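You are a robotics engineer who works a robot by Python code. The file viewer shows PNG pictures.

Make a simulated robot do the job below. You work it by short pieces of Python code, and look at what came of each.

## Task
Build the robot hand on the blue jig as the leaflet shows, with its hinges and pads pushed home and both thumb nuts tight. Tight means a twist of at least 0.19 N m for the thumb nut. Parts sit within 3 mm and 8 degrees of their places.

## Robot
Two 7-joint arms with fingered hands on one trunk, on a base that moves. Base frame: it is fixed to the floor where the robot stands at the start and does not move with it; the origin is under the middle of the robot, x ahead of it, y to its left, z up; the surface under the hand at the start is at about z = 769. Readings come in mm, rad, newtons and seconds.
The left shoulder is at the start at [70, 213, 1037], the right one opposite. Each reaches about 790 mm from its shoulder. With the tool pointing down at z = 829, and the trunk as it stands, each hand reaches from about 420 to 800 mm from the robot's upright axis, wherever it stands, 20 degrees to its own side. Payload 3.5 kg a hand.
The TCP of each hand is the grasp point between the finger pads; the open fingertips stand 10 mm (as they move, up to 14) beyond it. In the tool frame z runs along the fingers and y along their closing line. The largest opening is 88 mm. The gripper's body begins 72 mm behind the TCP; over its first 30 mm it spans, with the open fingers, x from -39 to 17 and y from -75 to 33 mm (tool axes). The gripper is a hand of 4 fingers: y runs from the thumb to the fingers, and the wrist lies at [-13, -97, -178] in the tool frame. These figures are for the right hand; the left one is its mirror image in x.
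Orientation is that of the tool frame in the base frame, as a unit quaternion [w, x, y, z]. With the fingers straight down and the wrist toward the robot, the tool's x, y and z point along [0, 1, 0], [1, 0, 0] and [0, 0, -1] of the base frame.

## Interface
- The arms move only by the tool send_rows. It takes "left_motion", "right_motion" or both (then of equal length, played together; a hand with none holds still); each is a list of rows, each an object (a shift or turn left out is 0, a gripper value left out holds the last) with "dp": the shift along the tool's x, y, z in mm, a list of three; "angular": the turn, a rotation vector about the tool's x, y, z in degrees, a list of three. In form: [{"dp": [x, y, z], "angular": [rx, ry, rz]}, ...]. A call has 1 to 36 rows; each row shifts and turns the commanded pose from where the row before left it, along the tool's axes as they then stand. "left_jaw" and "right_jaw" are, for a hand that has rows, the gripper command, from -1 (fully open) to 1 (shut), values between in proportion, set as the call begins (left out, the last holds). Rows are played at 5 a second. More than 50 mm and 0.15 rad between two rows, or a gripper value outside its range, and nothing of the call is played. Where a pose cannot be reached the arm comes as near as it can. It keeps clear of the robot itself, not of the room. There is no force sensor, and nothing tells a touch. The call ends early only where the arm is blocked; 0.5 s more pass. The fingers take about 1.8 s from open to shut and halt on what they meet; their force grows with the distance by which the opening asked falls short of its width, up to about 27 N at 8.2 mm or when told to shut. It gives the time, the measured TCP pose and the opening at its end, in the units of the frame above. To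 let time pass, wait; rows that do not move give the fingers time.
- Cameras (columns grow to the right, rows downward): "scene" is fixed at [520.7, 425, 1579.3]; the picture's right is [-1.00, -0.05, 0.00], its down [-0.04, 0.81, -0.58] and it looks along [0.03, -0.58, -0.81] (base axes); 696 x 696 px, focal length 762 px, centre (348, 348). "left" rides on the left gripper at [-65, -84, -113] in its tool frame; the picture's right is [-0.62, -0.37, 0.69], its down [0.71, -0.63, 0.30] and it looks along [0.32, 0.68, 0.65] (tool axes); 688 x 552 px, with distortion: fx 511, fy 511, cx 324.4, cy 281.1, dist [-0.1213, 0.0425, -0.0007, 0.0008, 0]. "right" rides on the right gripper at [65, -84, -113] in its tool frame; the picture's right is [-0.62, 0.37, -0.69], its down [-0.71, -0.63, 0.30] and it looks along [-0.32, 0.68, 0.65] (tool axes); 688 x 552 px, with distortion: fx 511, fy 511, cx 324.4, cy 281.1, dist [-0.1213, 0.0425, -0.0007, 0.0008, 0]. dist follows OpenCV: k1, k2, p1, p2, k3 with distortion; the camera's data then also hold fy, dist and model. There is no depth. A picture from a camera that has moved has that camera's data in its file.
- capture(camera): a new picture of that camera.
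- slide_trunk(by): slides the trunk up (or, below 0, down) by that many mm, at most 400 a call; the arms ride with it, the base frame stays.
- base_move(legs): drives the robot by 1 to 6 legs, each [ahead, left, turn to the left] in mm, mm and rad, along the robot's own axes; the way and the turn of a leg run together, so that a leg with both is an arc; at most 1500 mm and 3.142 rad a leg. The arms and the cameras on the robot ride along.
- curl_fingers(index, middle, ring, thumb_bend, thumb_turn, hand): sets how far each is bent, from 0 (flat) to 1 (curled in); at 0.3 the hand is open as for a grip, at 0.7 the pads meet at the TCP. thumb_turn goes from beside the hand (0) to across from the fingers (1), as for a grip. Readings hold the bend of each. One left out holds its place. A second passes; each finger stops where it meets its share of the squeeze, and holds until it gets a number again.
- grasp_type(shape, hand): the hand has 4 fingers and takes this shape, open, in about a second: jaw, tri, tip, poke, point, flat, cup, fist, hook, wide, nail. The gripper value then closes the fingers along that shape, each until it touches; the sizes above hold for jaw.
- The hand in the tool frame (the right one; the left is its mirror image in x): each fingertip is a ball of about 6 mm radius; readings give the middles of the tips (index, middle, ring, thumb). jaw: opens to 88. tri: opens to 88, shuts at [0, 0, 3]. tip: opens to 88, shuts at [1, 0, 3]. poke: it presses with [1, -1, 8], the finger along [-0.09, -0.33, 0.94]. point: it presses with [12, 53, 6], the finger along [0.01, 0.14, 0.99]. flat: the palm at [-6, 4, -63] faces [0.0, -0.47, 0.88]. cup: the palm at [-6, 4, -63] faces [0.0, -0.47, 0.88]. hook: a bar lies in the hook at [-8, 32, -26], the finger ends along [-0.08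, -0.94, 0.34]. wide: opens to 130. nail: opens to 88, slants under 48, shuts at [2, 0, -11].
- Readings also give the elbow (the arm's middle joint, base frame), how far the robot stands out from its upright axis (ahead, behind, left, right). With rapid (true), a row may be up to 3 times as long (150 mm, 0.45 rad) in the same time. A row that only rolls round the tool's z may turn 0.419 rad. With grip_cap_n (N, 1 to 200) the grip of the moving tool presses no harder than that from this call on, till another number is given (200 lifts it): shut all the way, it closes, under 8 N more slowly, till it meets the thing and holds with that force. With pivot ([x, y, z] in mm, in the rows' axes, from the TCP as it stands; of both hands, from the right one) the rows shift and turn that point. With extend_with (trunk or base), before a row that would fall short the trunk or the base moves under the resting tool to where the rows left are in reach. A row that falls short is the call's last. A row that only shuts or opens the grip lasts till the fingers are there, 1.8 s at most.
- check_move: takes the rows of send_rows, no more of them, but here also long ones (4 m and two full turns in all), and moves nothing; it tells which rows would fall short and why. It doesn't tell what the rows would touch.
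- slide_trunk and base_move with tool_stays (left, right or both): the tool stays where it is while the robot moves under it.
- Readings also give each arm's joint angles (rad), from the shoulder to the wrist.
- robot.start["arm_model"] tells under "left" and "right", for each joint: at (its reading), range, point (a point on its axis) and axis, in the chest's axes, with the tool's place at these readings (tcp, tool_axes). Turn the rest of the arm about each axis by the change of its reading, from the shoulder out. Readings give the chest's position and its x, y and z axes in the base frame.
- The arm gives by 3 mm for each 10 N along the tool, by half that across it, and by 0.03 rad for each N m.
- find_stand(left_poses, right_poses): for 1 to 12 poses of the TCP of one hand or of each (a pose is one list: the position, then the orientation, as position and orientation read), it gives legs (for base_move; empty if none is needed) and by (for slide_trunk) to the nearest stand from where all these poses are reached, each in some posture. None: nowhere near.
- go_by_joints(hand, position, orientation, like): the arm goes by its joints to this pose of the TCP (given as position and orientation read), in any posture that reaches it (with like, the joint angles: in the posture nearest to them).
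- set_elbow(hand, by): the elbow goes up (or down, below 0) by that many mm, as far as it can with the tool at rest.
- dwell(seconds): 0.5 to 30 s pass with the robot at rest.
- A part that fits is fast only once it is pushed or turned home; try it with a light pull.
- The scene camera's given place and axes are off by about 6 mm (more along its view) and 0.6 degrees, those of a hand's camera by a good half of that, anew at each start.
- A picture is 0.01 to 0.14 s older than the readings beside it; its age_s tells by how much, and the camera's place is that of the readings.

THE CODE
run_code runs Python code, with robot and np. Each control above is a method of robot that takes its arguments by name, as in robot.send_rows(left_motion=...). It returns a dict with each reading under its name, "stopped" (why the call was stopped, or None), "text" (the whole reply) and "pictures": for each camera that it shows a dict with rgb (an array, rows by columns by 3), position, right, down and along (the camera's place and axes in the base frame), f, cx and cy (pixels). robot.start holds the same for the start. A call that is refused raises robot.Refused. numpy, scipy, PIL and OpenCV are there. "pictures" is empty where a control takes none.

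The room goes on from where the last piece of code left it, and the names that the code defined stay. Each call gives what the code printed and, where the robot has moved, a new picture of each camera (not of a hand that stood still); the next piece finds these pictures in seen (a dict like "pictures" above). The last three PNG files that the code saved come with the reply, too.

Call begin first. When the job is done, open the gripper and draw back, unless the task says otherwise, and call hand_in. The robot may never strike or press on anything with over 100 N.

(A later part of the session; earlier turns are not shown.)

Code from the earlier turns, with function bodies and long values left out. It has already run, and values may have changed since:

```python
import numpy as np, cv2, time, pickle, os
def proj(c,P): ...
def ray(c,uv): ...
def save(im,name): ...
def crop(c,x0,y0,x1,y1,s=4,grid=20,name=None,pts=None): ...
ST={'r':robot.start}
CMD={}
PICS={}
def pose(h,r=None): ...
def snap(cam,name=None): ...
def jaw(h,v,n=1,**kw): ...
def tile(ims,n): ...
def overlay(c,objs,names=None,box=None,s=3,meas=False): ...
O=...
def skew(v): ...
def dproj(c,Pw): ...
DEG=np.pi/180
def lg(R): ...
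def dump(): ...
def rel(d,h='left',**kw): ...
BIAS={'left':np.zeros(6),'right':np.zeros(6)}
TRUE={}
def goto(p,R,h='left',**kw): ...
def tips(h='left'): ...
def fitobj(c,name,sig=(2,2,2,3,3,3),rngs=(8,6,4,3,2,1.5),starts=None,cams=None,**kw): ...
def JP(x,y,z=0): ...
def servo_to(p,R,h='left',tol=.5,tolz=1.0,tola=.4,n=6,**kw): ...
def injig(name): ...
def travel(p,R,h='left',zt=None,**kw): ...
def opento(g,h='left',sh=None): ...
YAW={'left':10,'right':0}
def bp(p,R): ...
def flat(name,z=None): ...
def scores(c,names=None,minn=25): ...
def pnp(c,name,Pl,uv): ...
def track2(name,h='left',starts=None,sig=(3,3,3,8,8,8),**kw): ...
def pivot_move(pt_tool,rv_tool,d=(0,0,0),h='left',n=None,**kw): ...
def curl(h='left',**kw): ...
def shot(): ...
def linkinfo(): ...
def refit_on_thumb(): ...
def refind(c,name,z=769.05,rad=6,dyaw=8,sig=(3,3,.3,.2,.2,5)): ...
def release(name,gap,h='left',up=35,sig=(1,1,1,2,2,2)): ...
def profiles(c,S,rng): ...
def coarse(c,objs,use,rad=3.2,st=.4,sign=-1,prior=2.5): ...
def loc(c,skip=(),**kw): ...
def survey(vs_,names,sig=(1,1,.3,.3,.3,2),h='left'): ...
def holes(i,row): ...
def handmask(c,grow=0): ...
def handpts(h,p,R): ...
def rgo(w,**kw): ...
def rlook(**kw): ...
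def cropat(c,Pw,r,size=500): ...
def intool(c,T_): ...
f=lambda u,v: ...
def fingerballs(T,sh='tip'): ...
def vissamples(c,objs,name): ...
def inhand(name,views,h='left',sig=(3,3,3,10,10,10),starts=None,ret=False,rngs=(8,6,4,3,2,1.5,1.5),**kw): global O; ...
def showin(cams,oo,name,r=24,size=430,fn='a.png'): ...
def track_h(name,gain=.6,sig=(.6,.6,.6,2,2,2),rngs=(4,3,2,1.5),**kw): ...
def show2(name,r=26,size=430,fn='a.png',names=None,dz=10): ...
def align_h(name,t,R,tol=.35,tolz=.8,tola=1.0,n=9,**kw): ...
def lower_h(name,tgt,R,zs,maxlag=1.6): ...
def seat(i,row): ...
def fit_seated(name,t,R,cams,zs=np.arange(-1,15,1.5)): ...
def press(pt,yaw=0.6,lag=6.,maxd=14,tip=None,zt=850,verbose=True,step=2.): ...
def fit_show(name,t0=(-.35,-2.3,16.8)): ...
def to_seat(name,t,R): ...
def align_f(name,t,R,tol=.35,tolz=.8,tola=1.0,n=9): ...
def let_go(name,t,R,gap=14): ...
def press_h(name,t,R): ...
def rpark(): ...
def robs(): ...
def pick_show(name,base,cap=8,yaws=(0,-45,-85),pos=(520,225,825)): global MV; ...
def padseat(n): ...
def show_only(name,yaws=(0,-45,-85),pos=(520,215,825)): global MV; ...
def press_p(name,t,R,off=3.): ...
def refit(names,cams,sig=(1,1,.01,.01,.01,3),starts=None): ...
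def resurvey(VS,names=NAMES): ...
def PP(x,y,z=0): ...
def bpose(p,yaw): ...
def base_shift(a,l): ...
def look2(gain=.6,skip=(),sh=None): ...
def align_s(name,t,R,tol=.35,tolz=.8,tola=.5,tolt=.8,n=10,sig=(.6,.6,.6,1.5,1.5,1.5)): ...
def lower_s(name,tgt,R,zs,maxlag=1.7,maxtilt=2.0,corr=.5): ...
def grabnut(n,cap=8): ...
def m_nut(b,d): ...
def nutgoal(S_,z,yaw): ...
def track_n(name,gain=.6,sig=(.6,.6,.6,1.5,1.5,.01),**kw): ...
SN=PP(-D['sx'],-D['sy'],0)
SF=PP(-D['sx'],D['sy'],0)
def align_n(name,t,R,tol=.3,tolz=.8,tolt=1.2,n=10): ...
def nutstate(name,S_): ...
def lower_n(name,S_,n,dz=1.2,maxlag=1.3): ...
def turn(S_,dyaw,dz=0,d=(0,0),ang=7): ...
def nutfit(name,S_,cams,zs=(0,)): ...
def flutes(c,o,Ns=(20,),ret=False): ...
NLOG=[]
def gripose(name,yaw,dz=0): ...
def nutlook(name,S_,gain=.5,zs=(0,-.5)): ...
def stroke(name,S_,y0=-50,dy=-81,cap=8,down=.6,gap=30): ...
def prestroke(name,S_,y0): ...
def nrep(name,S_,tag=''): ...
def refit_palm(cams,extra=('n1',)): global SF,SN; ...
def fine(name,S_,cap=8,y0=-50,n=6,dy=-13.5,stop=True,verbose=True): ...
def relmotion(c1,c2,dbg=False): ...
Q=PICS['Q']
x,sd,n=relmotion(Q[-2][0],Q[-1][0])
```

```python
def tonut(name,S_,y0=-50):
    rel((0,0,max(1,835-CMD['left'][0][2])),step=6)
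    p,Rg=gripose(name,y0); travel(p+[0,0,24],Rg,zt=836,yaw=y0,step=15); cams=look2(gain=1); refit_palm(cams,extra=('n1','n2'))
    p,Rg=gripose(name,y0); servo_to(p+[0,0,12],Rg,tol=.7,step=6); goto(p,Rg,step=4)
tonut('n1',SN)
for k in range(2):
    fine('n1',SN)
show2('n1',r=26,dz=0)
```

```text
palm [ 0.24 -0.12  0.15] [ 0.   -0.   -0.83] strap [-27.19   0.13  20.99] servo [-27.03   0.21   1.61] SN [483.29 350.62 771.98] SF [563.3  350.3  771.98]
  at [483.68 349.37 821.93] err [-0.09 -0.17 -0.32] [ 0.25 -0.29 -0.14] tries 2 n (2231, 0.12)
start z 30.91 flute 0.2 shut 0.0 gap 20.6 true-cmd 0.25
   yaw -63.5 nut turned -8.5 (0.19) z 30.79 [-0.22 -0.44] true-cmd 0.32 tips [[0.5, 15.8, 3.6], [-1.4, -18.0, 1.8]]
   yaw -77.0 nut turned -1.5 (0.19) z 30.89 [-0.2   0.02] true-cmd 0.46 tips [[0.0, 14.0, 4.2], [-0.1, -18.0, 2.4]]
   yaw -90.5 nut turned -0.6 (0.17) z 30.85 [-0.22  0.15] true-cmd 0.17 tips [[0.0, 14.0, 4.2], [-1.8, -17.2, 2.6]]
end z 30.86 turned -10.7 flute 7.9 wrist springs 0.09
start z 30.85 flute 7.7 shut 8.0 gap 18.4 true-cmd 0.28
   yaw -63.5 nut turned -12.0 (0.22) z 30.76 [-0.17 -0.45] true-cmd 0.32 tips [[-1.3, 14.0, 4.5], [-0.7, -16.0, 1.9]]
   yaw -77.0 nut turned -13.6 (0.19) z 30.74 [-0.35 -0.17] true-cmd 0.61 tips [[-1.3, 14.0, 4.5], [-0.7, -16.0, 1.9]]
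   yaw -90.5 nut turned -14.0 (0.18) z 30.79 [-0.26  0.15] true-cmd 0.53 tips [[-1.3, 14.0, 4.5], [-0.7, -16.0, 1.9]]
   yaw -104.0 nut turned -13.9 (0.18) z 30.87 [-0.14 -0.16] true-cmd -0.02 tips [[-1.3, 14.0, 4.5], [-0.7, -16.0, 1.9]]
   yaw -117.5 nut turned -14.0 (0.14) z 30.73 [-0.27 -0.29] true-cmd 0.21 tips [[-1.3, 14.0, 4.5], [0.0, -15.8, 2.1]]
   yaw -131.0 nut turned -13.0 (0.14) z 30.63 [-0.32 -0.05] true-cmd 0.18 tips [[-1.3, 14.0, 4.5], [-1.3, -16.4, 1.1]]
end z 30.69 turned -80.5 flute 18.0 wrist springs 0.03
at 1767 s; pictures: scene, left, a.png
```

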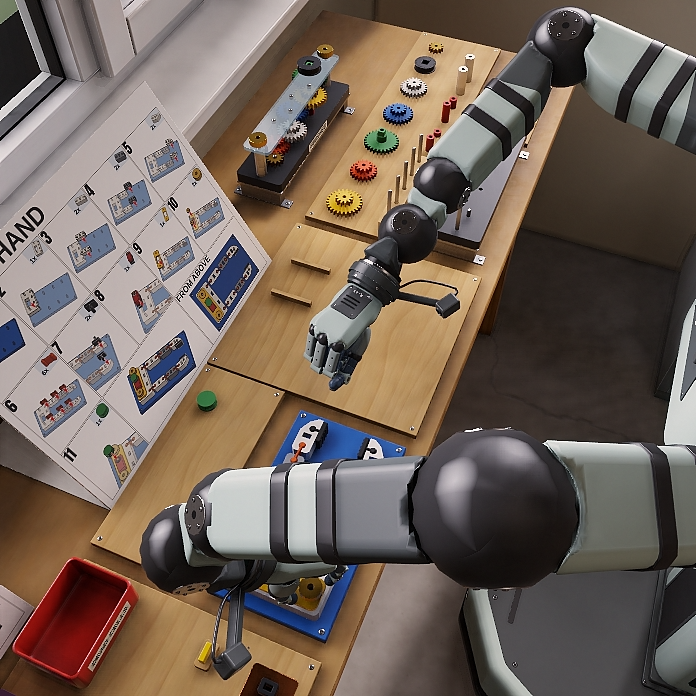

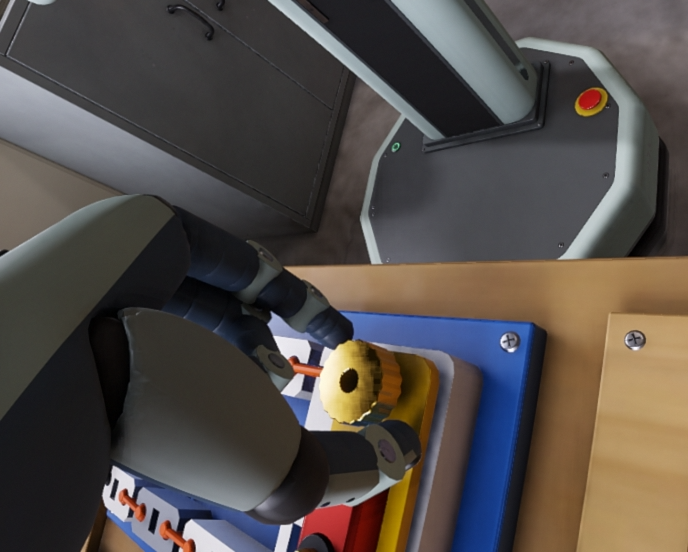

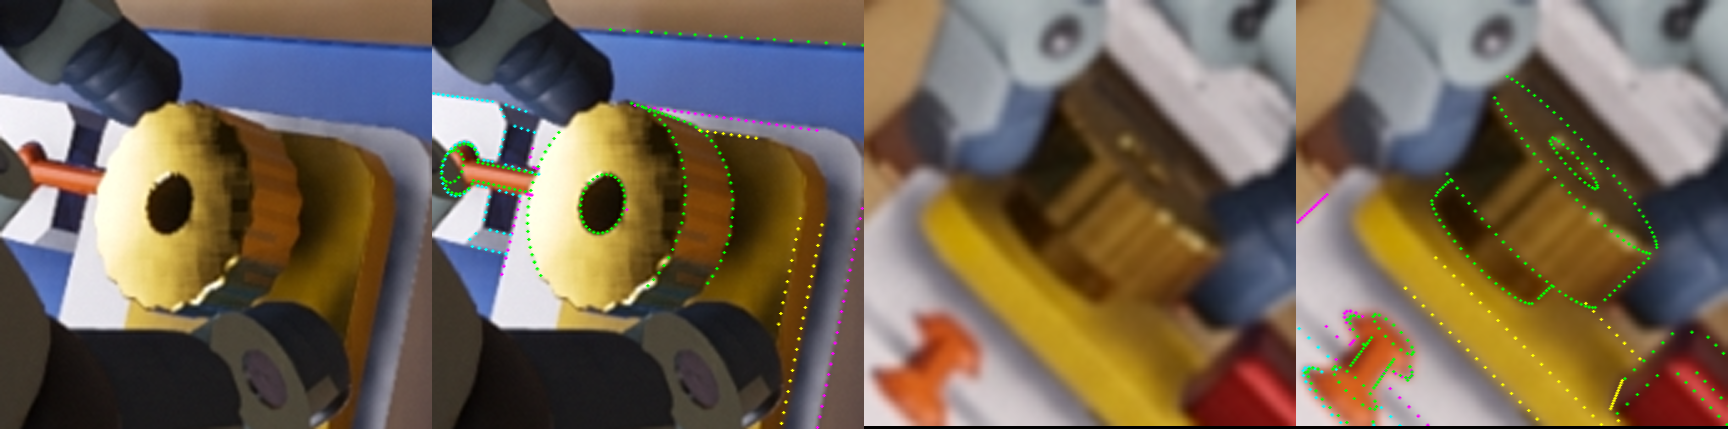

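```python
def fine(name,S_,cap=8,y0=-50,n=9,dy=-9.,stop=True,verbose=True,dz=-.02):
    cams,a0=prestroke(name,S_,y0); z0=O[name]['t'][2]-S_[2]
    jaw('left',1,grip_cap_n=cap); cams,a,m,sc=nutlook(name,S_,gain=0); print('start z %.2f flute %.1f shut %.1f'%(z0,a0,a),'gap',ST['r']['left_finger_gap'],'true-cmd %.2f'%lg(TRUE['left'][1]@CMD['left'][1].T)[2])
    tot=0; lagged=0; Q=[cams]; ds=[]; tc=[]; gs=[]
    for k in range(n):
        turn(O[name]['t'],dy,dz,ang=4.6); cams,a1,m,sc=nutlook(name,S_,gain=0); Q.append(cams)
        d=(a1-a-dy*.65+9)%18-9+dy*.65; a=a1; tot+=d; T=tips()[[0,3]]; ds.append(round(d,1)); tc.append(round(lg(TRUE['left'][1]@CMD['left'][1].T)[2],2)); gs.append(ST['r']['left_finger_gap'])
        if verbose: print('   yaw',YAW['left'],'nut turned %.1f (%.2f)'%(d,m),'z %.2f'%(O[name]['t'][2]-S_[2]),(O[name]['t']-S_)[:2],'true-cmd %.2f'%tc[-1],'tips',T.tolist())
        lagged=lagged+1 if d>dy*.35 else 0
        if stop and lagged>=3: break
    Tl=TRUE['left']; opento(30); cams,a1,m,sc=nutlook(name,S_,gain=0); Q.append(cams); x,sd,nn=relmotion(Q[-2][0],Q[-1][0])
    if not verbose: print('   turned',[float(v) for v in ds],'\n   lag',[float(v) for v in tc],'gaps',gs)
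    print('end z %.2f'%(O[name]['t'][2]-S_[2]),'turned %.1f'%tot,'flute %.1f -> %.1f'%(a,a1),'wrist springs %.2f / %.2f'%(lg(TRUE['left'][1]@Tl[1].T)[2],x[5]),x[:5]); PICS['Q']=Q
    return lagged>=3
for k in range(3):
    if fine('n1',SN,verbose=False): break
show2('n1',r=26,dz=0)
```

```text
start z 30.65 flute 0.2 shut 0.5 gap 18.3 true-cmd 0.04
   turned [-1.2, -0.2, -1.5] 
   lag [0.41, 0.58, 0.42] gaps [19.2, 18.6, 19.7]
end z 30.60 turned -2.9 flute 15.7 -> 15.9 wrist springs 0.01 / 0.00 [-0.22  0.18  0.3   0.09 -0.06]
at 1776 s; pictures: scene, left, a.png
```

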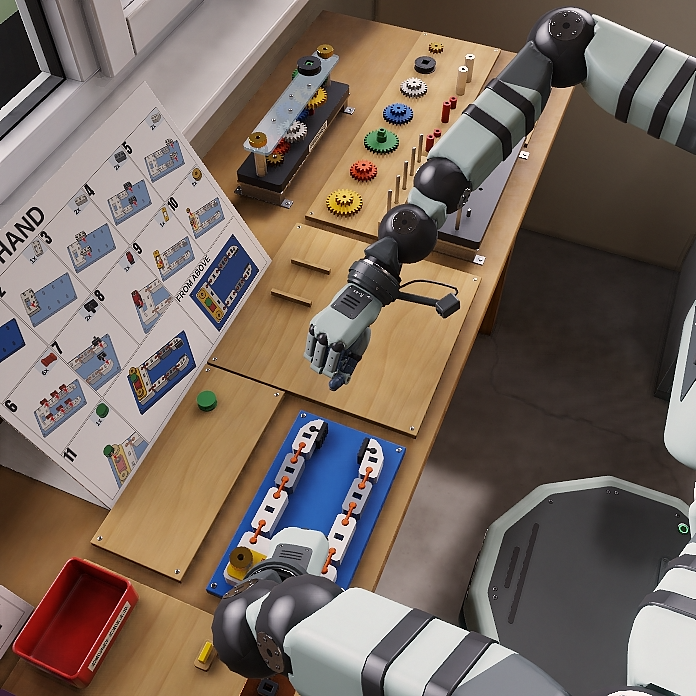

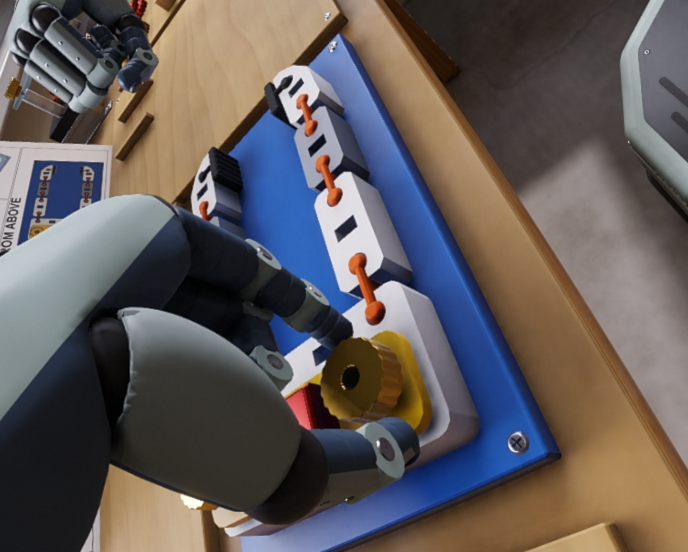

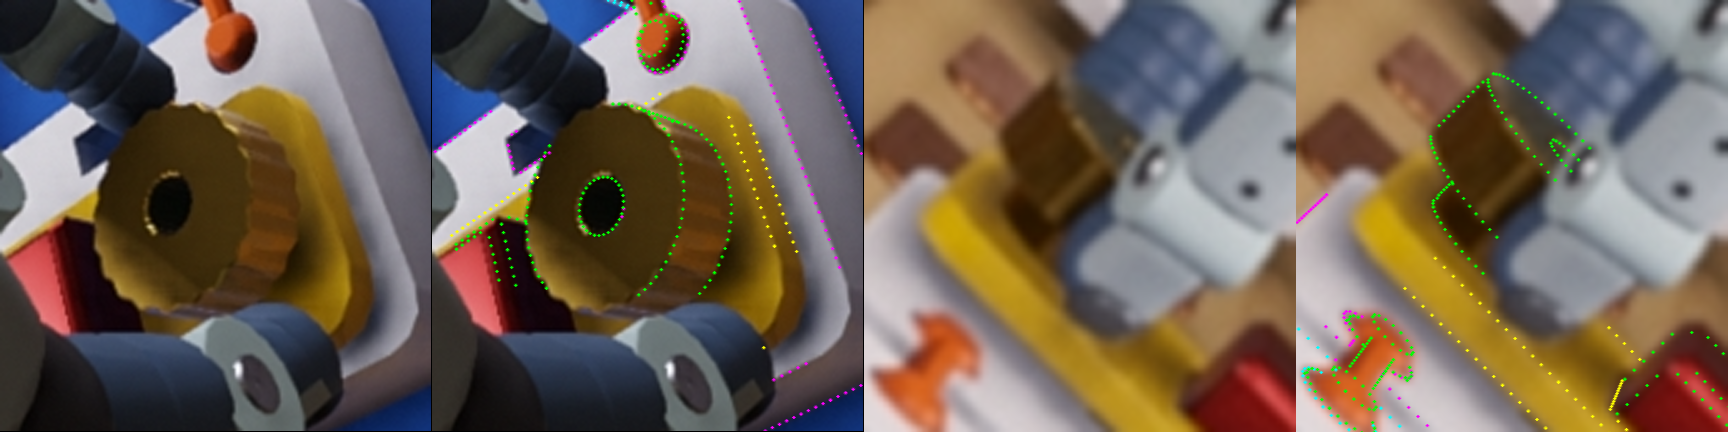

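```python
fine('n1',SN,cap=16,verbose=True)
Q=PICS['Q']; save(tile([crop(q[0],270,290,470,490,2.1,grid=0) for q in Q],4),'a.png')
```

```text
start z 30.66 flute 14.9 shut 8.0 gap 19.4 true-cmd 0.20
   yaw -59.0 nut turned -10.1 (0.12) z 30.44 [-0.2  -0.44] true-cmd 0.21 tips [[-0.6, 13.9, 3.6], [0.3, -16.1, 2.2]]
   yaw -68.0 nut turned 1.8 (0.08) z 30.13 [-0.38 -0.22] true-cmd 0.44 tips [[0.1, 13.9, 3.3], [-1.6, -16.6, 1.6]]
   yaw -77.0 nut turned -7.1 (0.19) z 30.52 [-0.27 -0.2 ] true-cmd 0.52 tips [[0.3, 14.9, 2.6], [-3.2, -15.9, 2.3]]
   yaw -86.0 nut turned -5.3 (0.18) z 30.53 [-0.46 -0.23] true-cmd 0.34 tips [[-3.8, 13.9, 3.6], [0.4, -14.8, 2.3]]
   yaw -95.0 nut turned -6.4 (0.18) z 30.61 [-0.48 -0.43] true-cmd 0.40 tips [[-3.8, 13.9, 3.6], [-0.9, -14.4, 1.6]]
   yaw -104.0 nut turned -6.2 (0.21) z 30.44 [-0.28 -0.17] true-cmd 0.21 tips [[-3.8, 13.9, 3.6], [-2.0, -15.1, 2.0]]
   yaw -113.0 nut turned -7.7 (0.17) z 30.41 [-0.37  0.03] true-cmd 0.74 tips [[-3.8, 13.9, 3.6], [-3.4, -15.7, 2.3]]
   yaw -122.0 nut turned -7.9 (0.19) z 30.45 [-0.23  0.  ] true-cmd 0.51 tips [[-3.1, 13.5, 3.1], [-3.9, -15.6, 2.4]]
   yaw -131.0 nut turned -6.5 (0.18) z 30.44 [-0.27  0.04] true-cmd 0.40 tips [[-3.1, 13.5, 3.1], [-3.9, -15.6, 2.4]]
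end z 30.53 turned -55.4 flute 6.6 -> 7.0 wrist springs -0.20 / -0.21 [-0.8   0.65 -0.24 -0.06  0.11]
at 1789 s; pictures: scene, left, a.png
```

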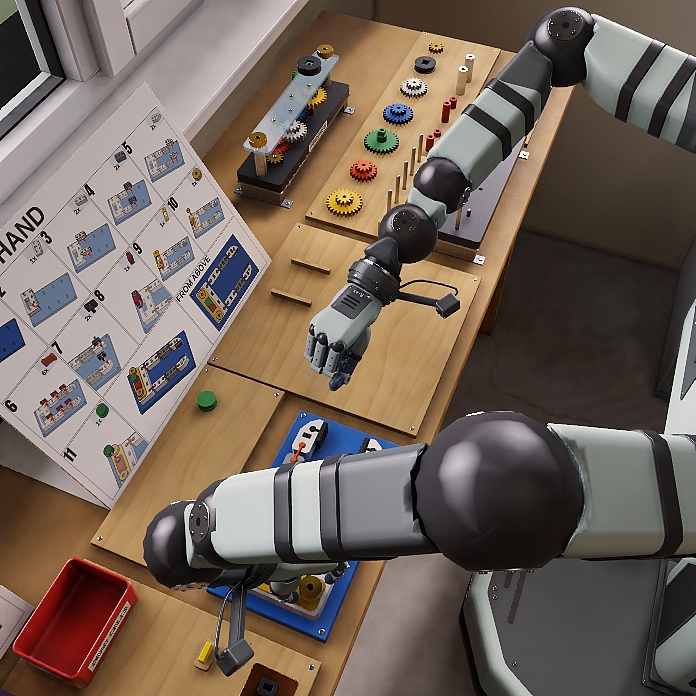

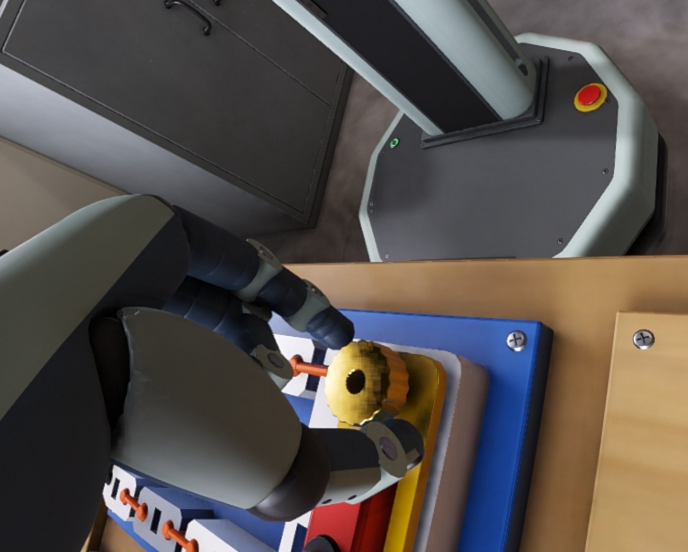

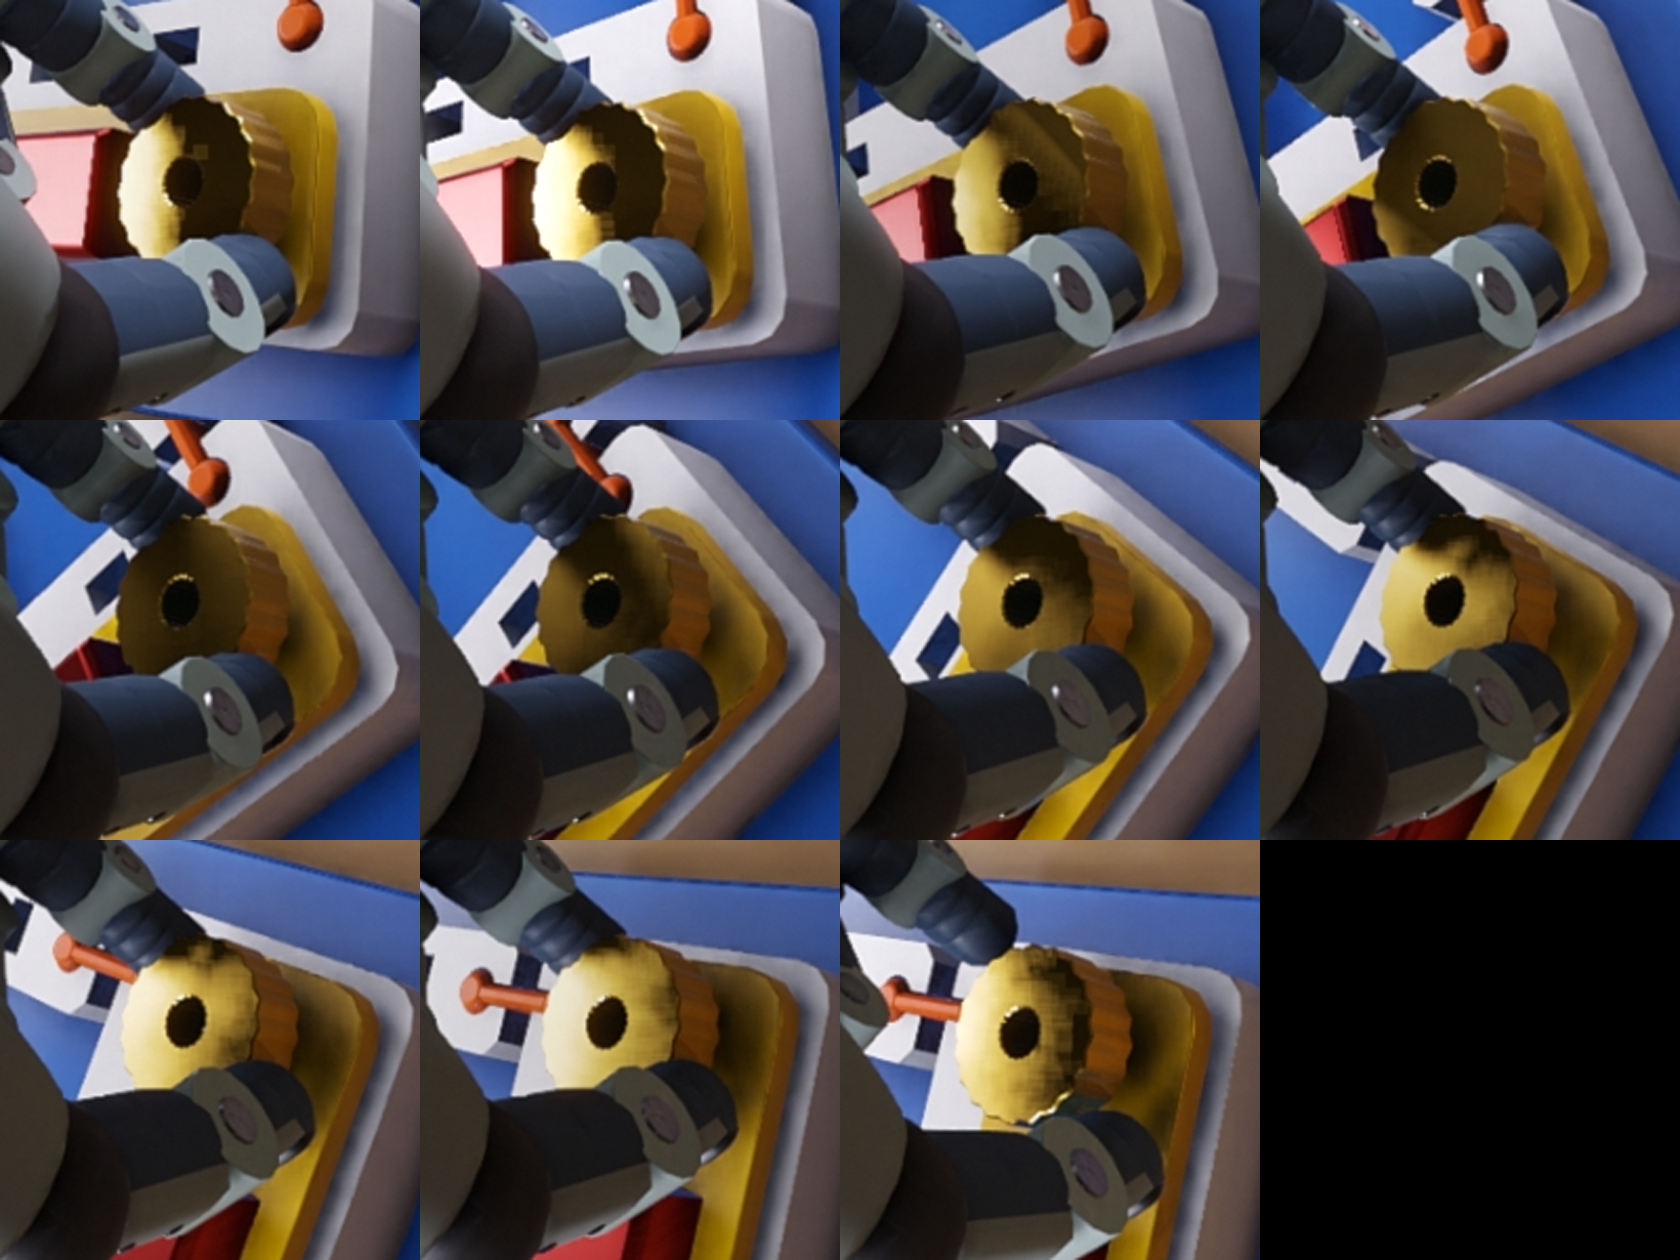

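```python
tonut('n2',SF)
cams=look2(gain=0); O0=dict(O['strap']); out=fitobj(None,'strap',(.6,.6,2,2,2,1),rngs=(3,2,1.5),cams=list(cams)); print('strap',injig('strap')); O['strap']=O0
for k in range(2):
    if fine('n2',SF,cap=16,verbose=False): break
show2('n2',r=26,dz=0)
```

```text
palm [ 0.18 -0.07  0.15] [ 0.   -0.   -0.78] strap [-27.62   0.06  20.83] servo [-27.27   0.22   1.49] SN [483.32 350.65 771.98] SF [563.33 350.4  771.98]
  at [563.36 349.75 821.01] err [-0.55  0.17 -0.79] [-0.3  -0.09 -0.03] tries 1 n (2357, 0.18)
strap (array([-27.69,   0.09,  20.71]), array([ 0.09, -0.38, -0.78]))
start z 30.59 flute 8.3 shut 8.5 gap 17.9 true-cmd 0.10
   turned [1.2, -1.3, 0.1] 
   lag [0.04, 0.46, 0.73] gaps [17.0, 16.9, 17.7]
end z 30.51 turned -0.0 flute 8.5 -> 8.7 wrist springs -0.22 / -0.15 [-0.18  0.37  0.34  0.04  0.02]
at 1803 s; pictures: scene, left, a.png
```

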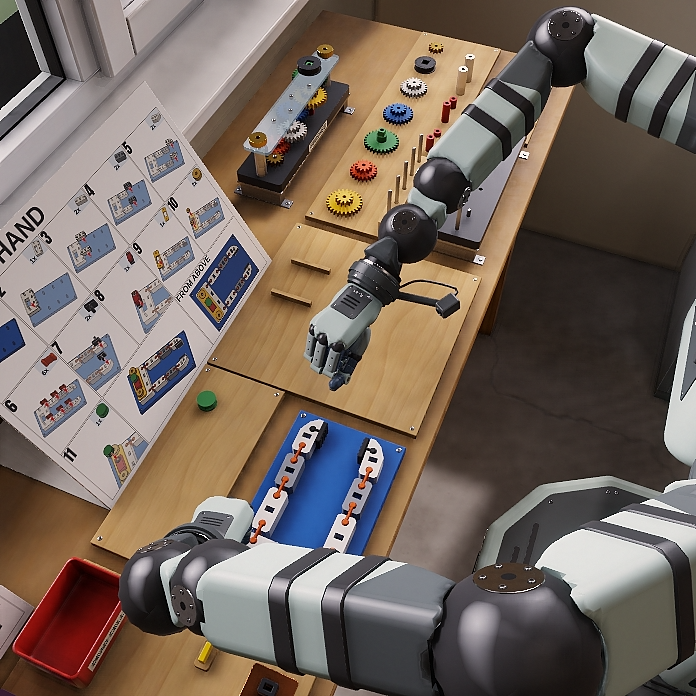

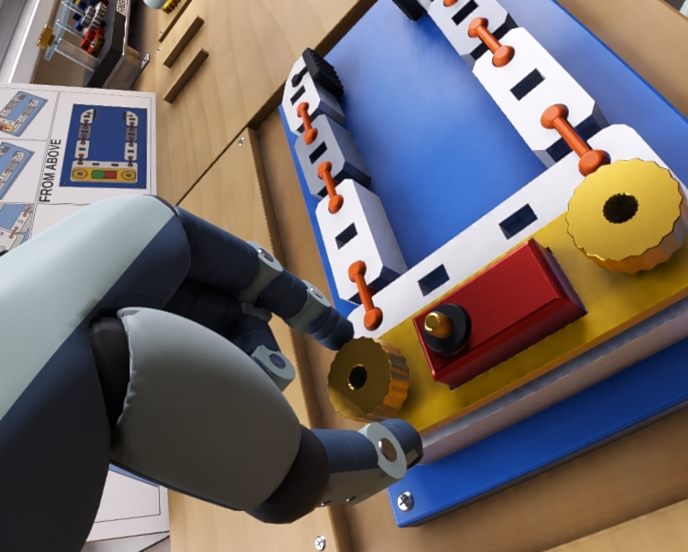

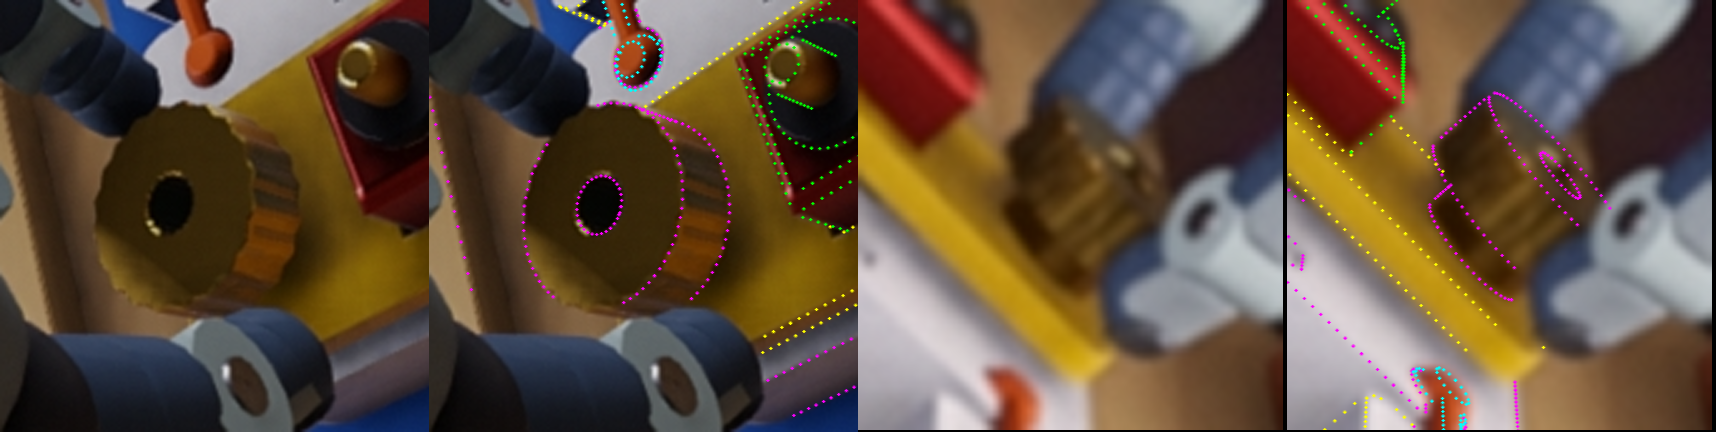

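```python
fine('n2',SF,cap=27,verbose=True,stop=False)
Q=PICS['Q']; save(tile([crop(q[0],270,290,470,490,2.1,grid=0) for q in Q],4),'a.png')
```

```text
start z 30.57 flute 8.2 shut 7.2 gap 15.7 true-cmd 0.16
   yaw -59.0 nut turned 1.8 (0.13) z 32.09 [-0.1  -0.42] true-cmd 0.96 tips [[0.2, 12.1, 3.7], [-1.1, -14.2, 2.1]]
   yaw -68.0 nut turned -2.2 (0.08) z 32.26 [-0.16 -0.29] true-cmd 1.12 tips [[0.2, 12.1, 3.7], [-3.6, -14.0, 1.9]]
   yaw -77.0 nut turned -5.6 (0.07) z 32.35 [-0.1  -0.03] true-cmd 1.00 tips [[-0.1, 11.6, 3.1], [-2.6, -15.1, 1.4]]
   yaw -86.0 nut turned -14.2 (0.16) z 32.57 [-0.37 -0.67] true-cmd 0.84 tips [[-1.1, 11.0, 2.7], [-1.7, -14.6, 2.0]]
   yaw -95.0 nut turned -14.6 (0.09) z 31.77 [-0.26  0.14] true-cmd -0.06 tips [[-3.1, -1.7, -0.7], [4.4, 7.5, -6.3]]
   yaw -104.0 nut turned -1.7 (0.05) z 31.62 [-0.6   0.01] true-cmd 0.02 tips [[-3.0, -3.4, -0.8], [1.8, 8.5, -5.9]]
   yaw -113.0 nut turned -14.1 (0.08) z 31.62 [-0.03  0.09] true-cmd 0.01 tips [[-3.9, -5.3, -1.2], [1.8, 8.5, -5.9]]
   yaw -122.0 nut turned -10.9 (0.04) z 30.50 [ 0.02 -0.15] true-cmd -0.33 tips [[-4.2, -8.3, -1.7], [3.1, 10.2, -7.7]]
   yaw -131.0 nut turned -14.1 (0.05) z 30.30 [0.01 0.02] true-cmd -0.92 tips [[-3.8, -9.7, -3.0], [2.1, 10.9, -5.9]]
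end z 30.31 turned -75.6 flute 3.5 -> 7.9 wrist springs 1.27 / 0.73 [-0.33  0.93  1.1   0.27  1.23]
at 1817 s; pictures: scene, left, a.png
```

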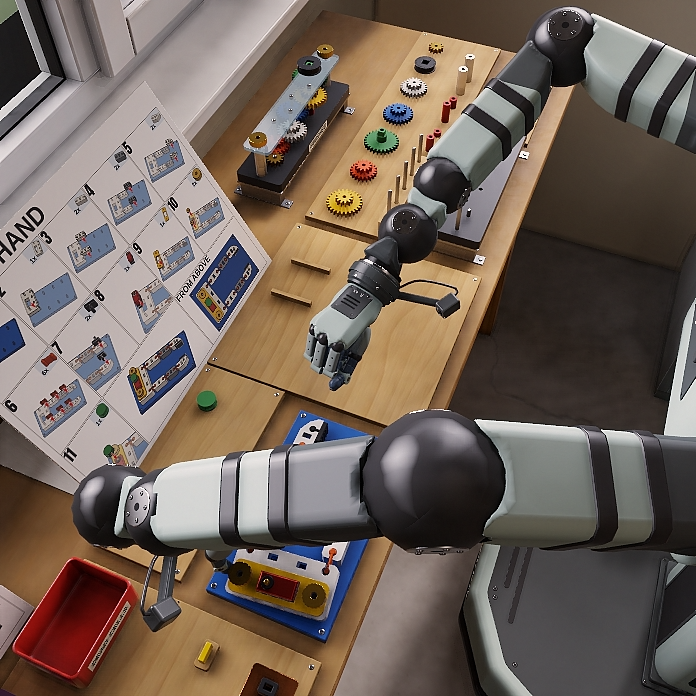

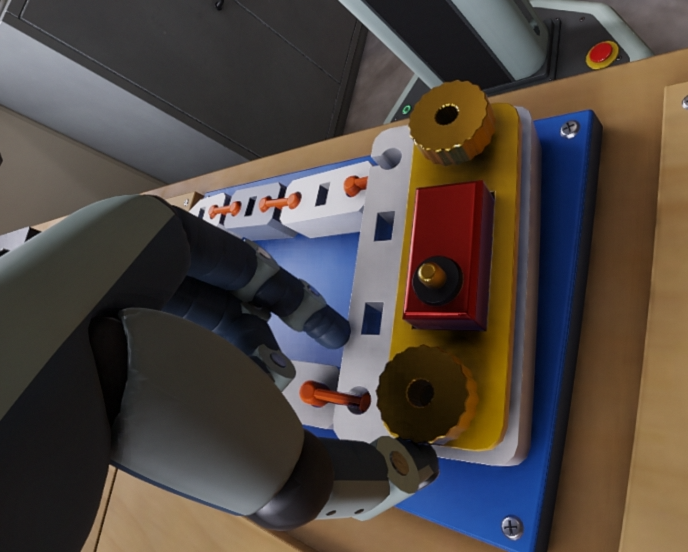

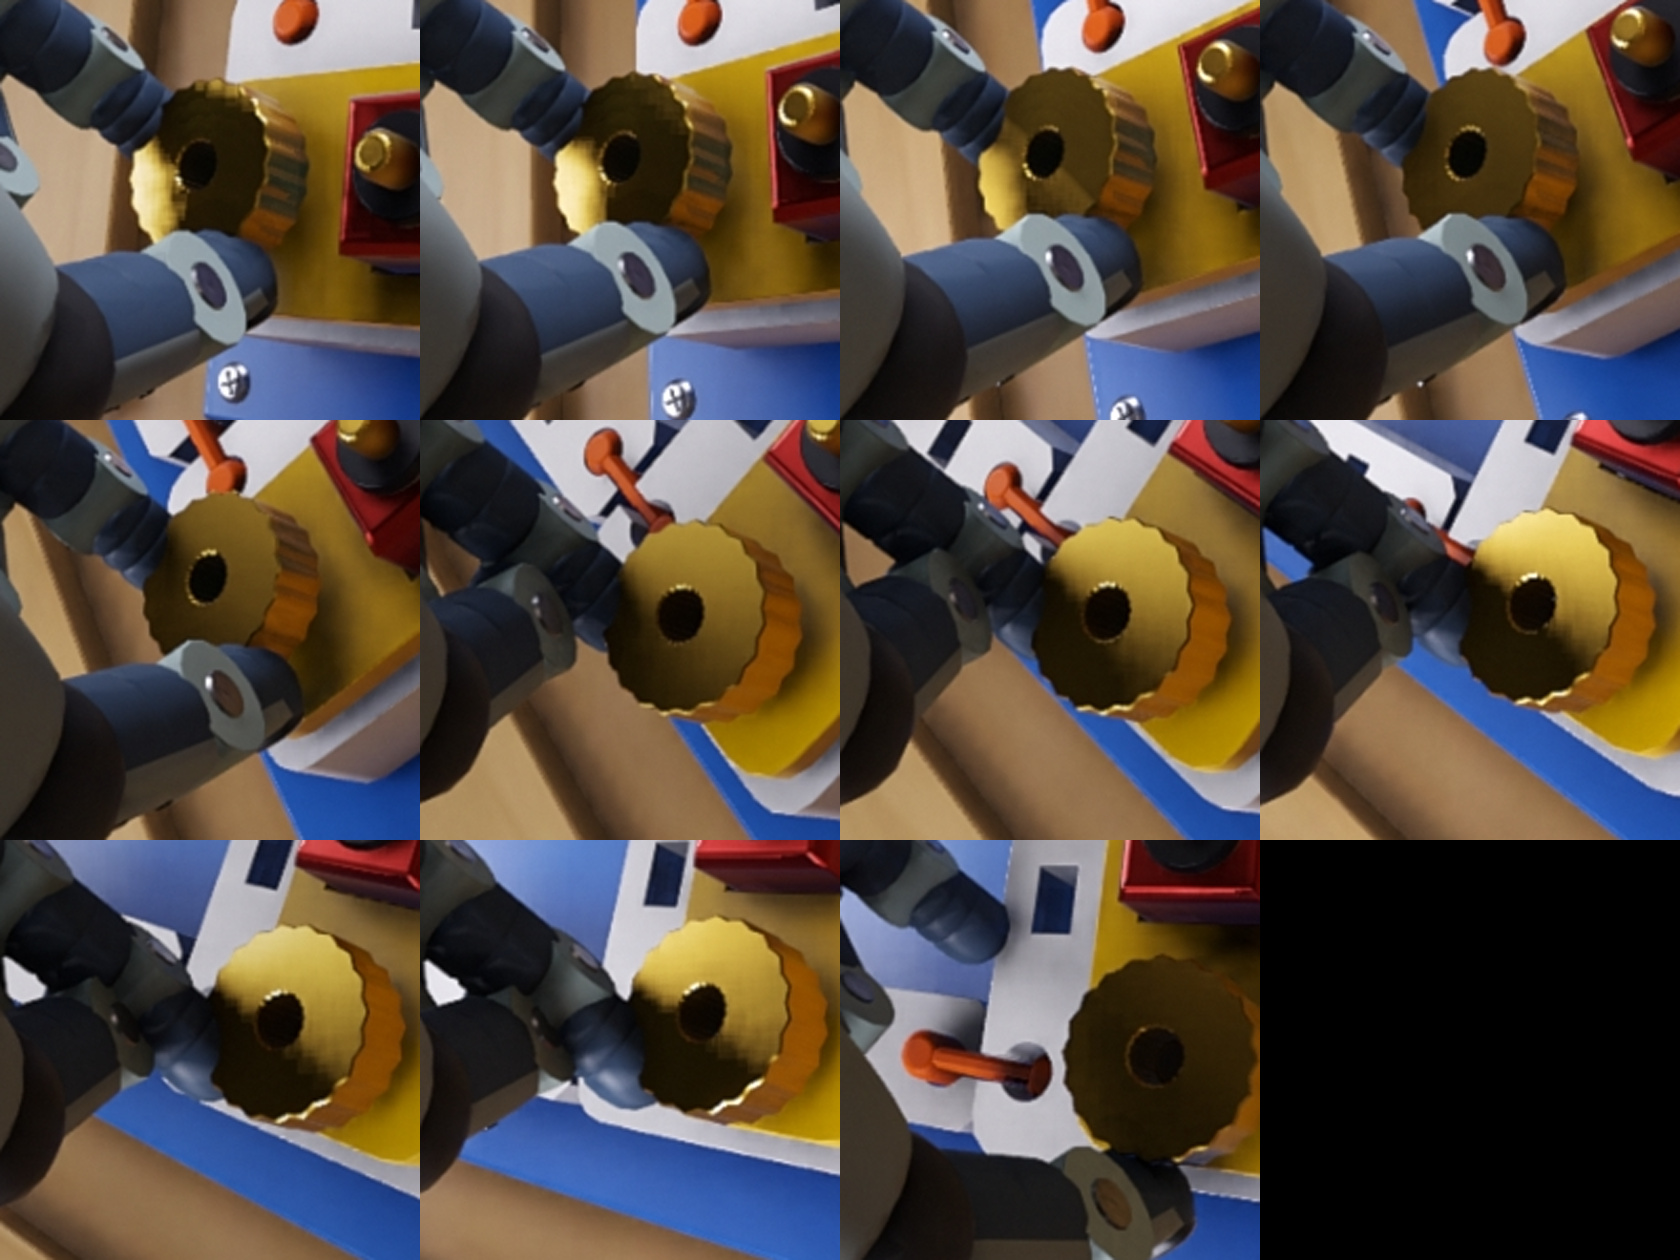

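```python
PAL=['palm','strap','servo','n1','n2']; OGOOD={k:dict(v) for k,v in O.items()}
sk=PAL+['h2','h4','w1','w2']
cl,cr=look2(gain=0,skip=sk); cs=snap('scene'); print(cl['out']['st'].get(0),TRUE['left'][0],TRUE['left'][0]-CMD['left'][0],tips().tolist())
save(crop(cl,260,60,620,540,2.4),'a.png'); save(crop(cr,20,0,300,260,4),'b.png'); save(crop(cs,200,510,370,650,6),'c.png')
```

```text
(393, 0.21) [554.99 341.16 809.83] [-11.96   3.95   6.5 ] [[1.6, 21.9, 3.2], [6.9, -2.9, -39.9], [20.7, -5.5, -46.5], [-5.0, -31.0, 3.1]]
at 1817 s; pictures: a.png, b.png, c.png
```

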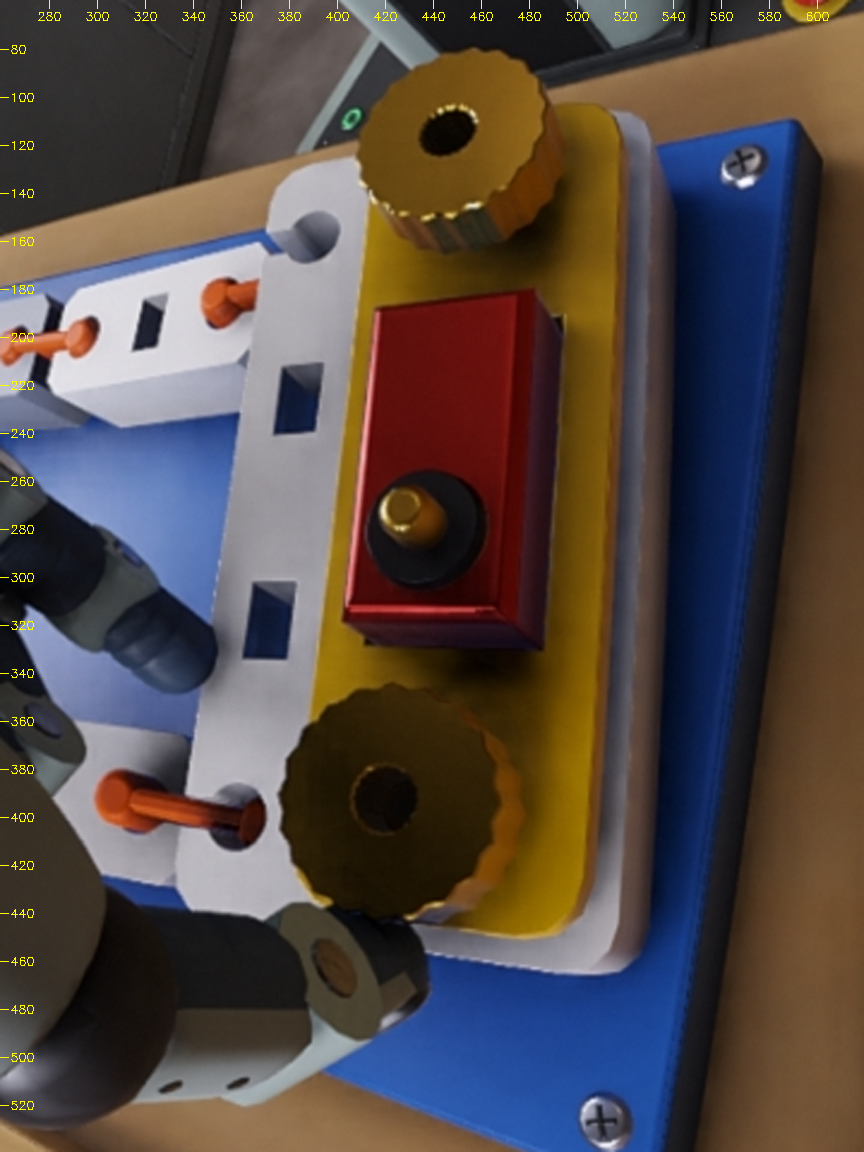

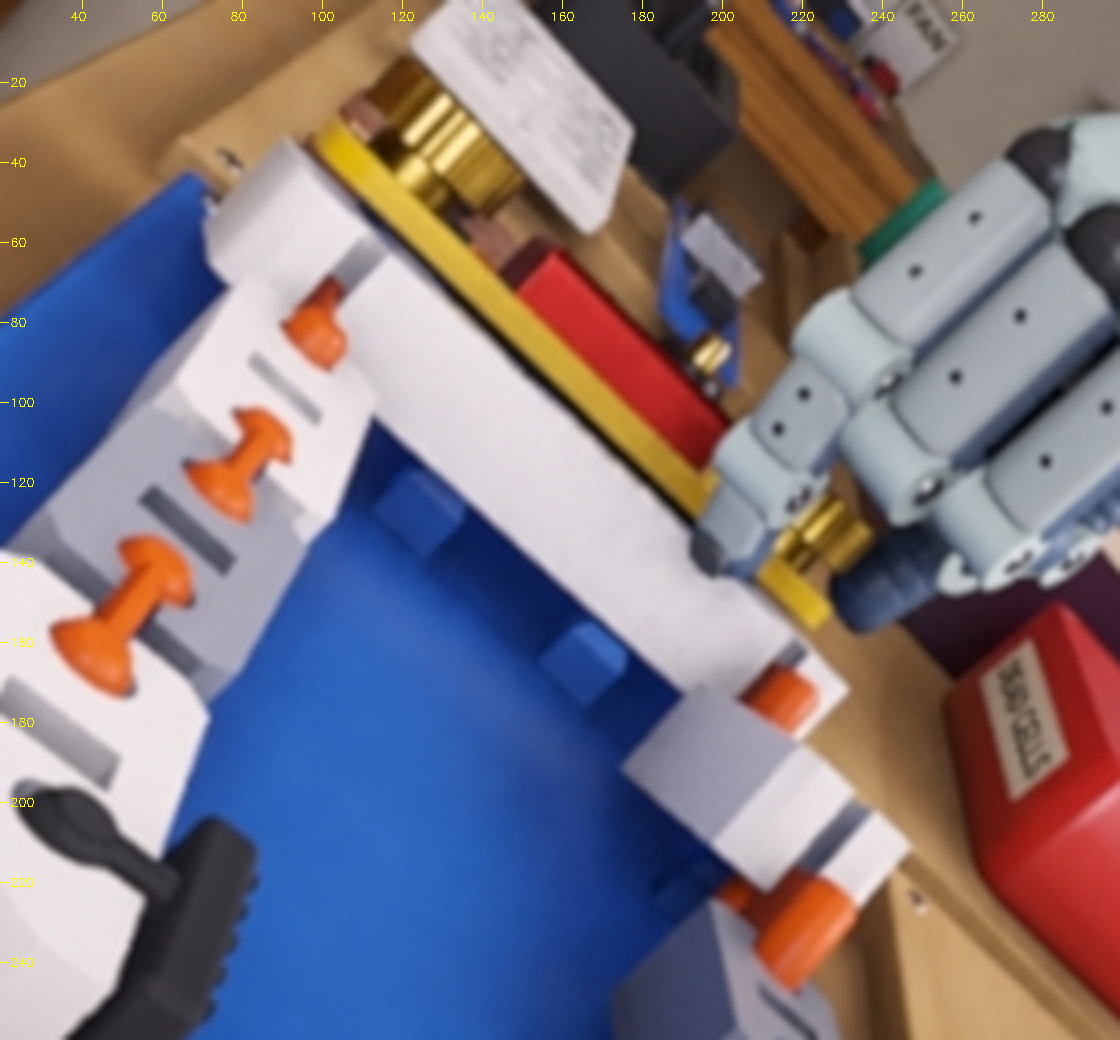

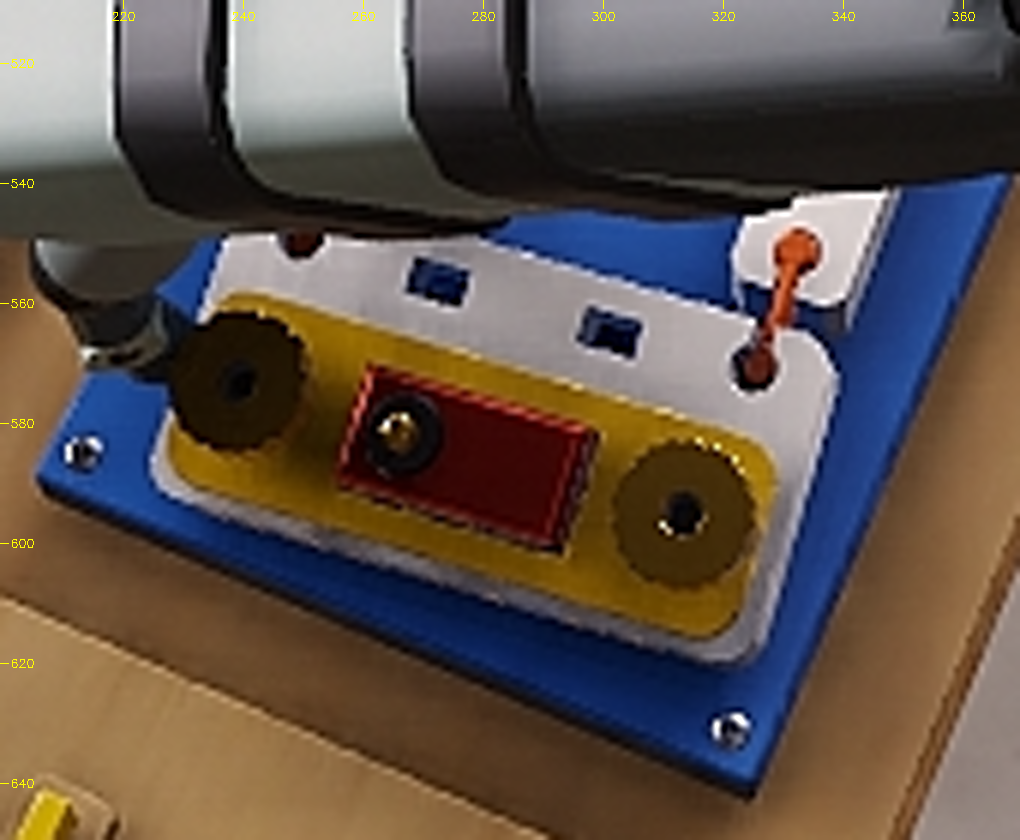

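```python
print('reading',pose('left')[0],'cmd',CMD['left'][0],'bias',BIAS['left'],'true',TRUE['left'][0],lg(pose('left')[1]@CMD['left'][1].T),lg(TRUE['left'][1]@CMD['left'][1].T))
for q in PICS['Q']:
    c_=q[0]; pm,Rm=pose('left',c_['reading']); print(pm,pm-c_['cmd']['left'][0],lg(Rm@c_['cmd']['left'][1].T))
save(tile([overlay(cl,O,['jig','g1','g2','tipF','tipN','trayA','trayB'],None,1.3),overlay(cr,O,['jig','g1','g2','tipF','tipN','trayA','trayB'],None,1.3)],2),'a.png')
```

```text
reading [556.5  339.93 809.1 ] cmd [566.95 337.22 803.33] bias [-11.04   4.6    6.49   0.3   -0.32   0.08] true [554.99 341.16 809.83] [ 0.3  -0.03  0.32] [ 0.32 -0.08  0.34]
[568.47 349.72 810.7 ] [-6.98  4.85  7.19] [ 0.41 -0.67  0.24]
[568.82 350.8  811.3 ] [-6.98  6.57  7.81] [ 0.66 -0.55  1.03]
[570.34 350.72 811.2 ] [-5.74  7.32  7.73] [ 0.59 -0.86  1.18]
[570.29 349.1  810.6 ] [-5.95  6.68  7.15] [ 0.66 -0.62  1.02]
[570.98 346.91 810.5 ] [-5.16  5.54  7.07] [ 0.76 -0.88  0.92]
[570.95 337.64 812.4 ] [-4.91 -2.66  8.99] [ 0.31 -0.75  0.02]
[571.53 334.02 811.8 ] [-2.53 -5.15  8.41] [ 0.49 -0.99  0.12]
[569.44 333.9  812.6 ] [-2.48 -4.29  9.23] [ 0.51 -1.14  0.02]
[566.89 331.26 810.7 ] [-2.72 -6.24  7.35] [ 0.43 -1.06 -0.27]
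[564.54 329.24 811.8 ] [-2.41 -7.98  8.47] [ 0.47 -0.99 -0.76]
[556.5  339.93 809.1 ] [-10.45   2.72   5.77] [ 0.3  -0.03  0.32]
at 1817 s; pictures: a.png
```

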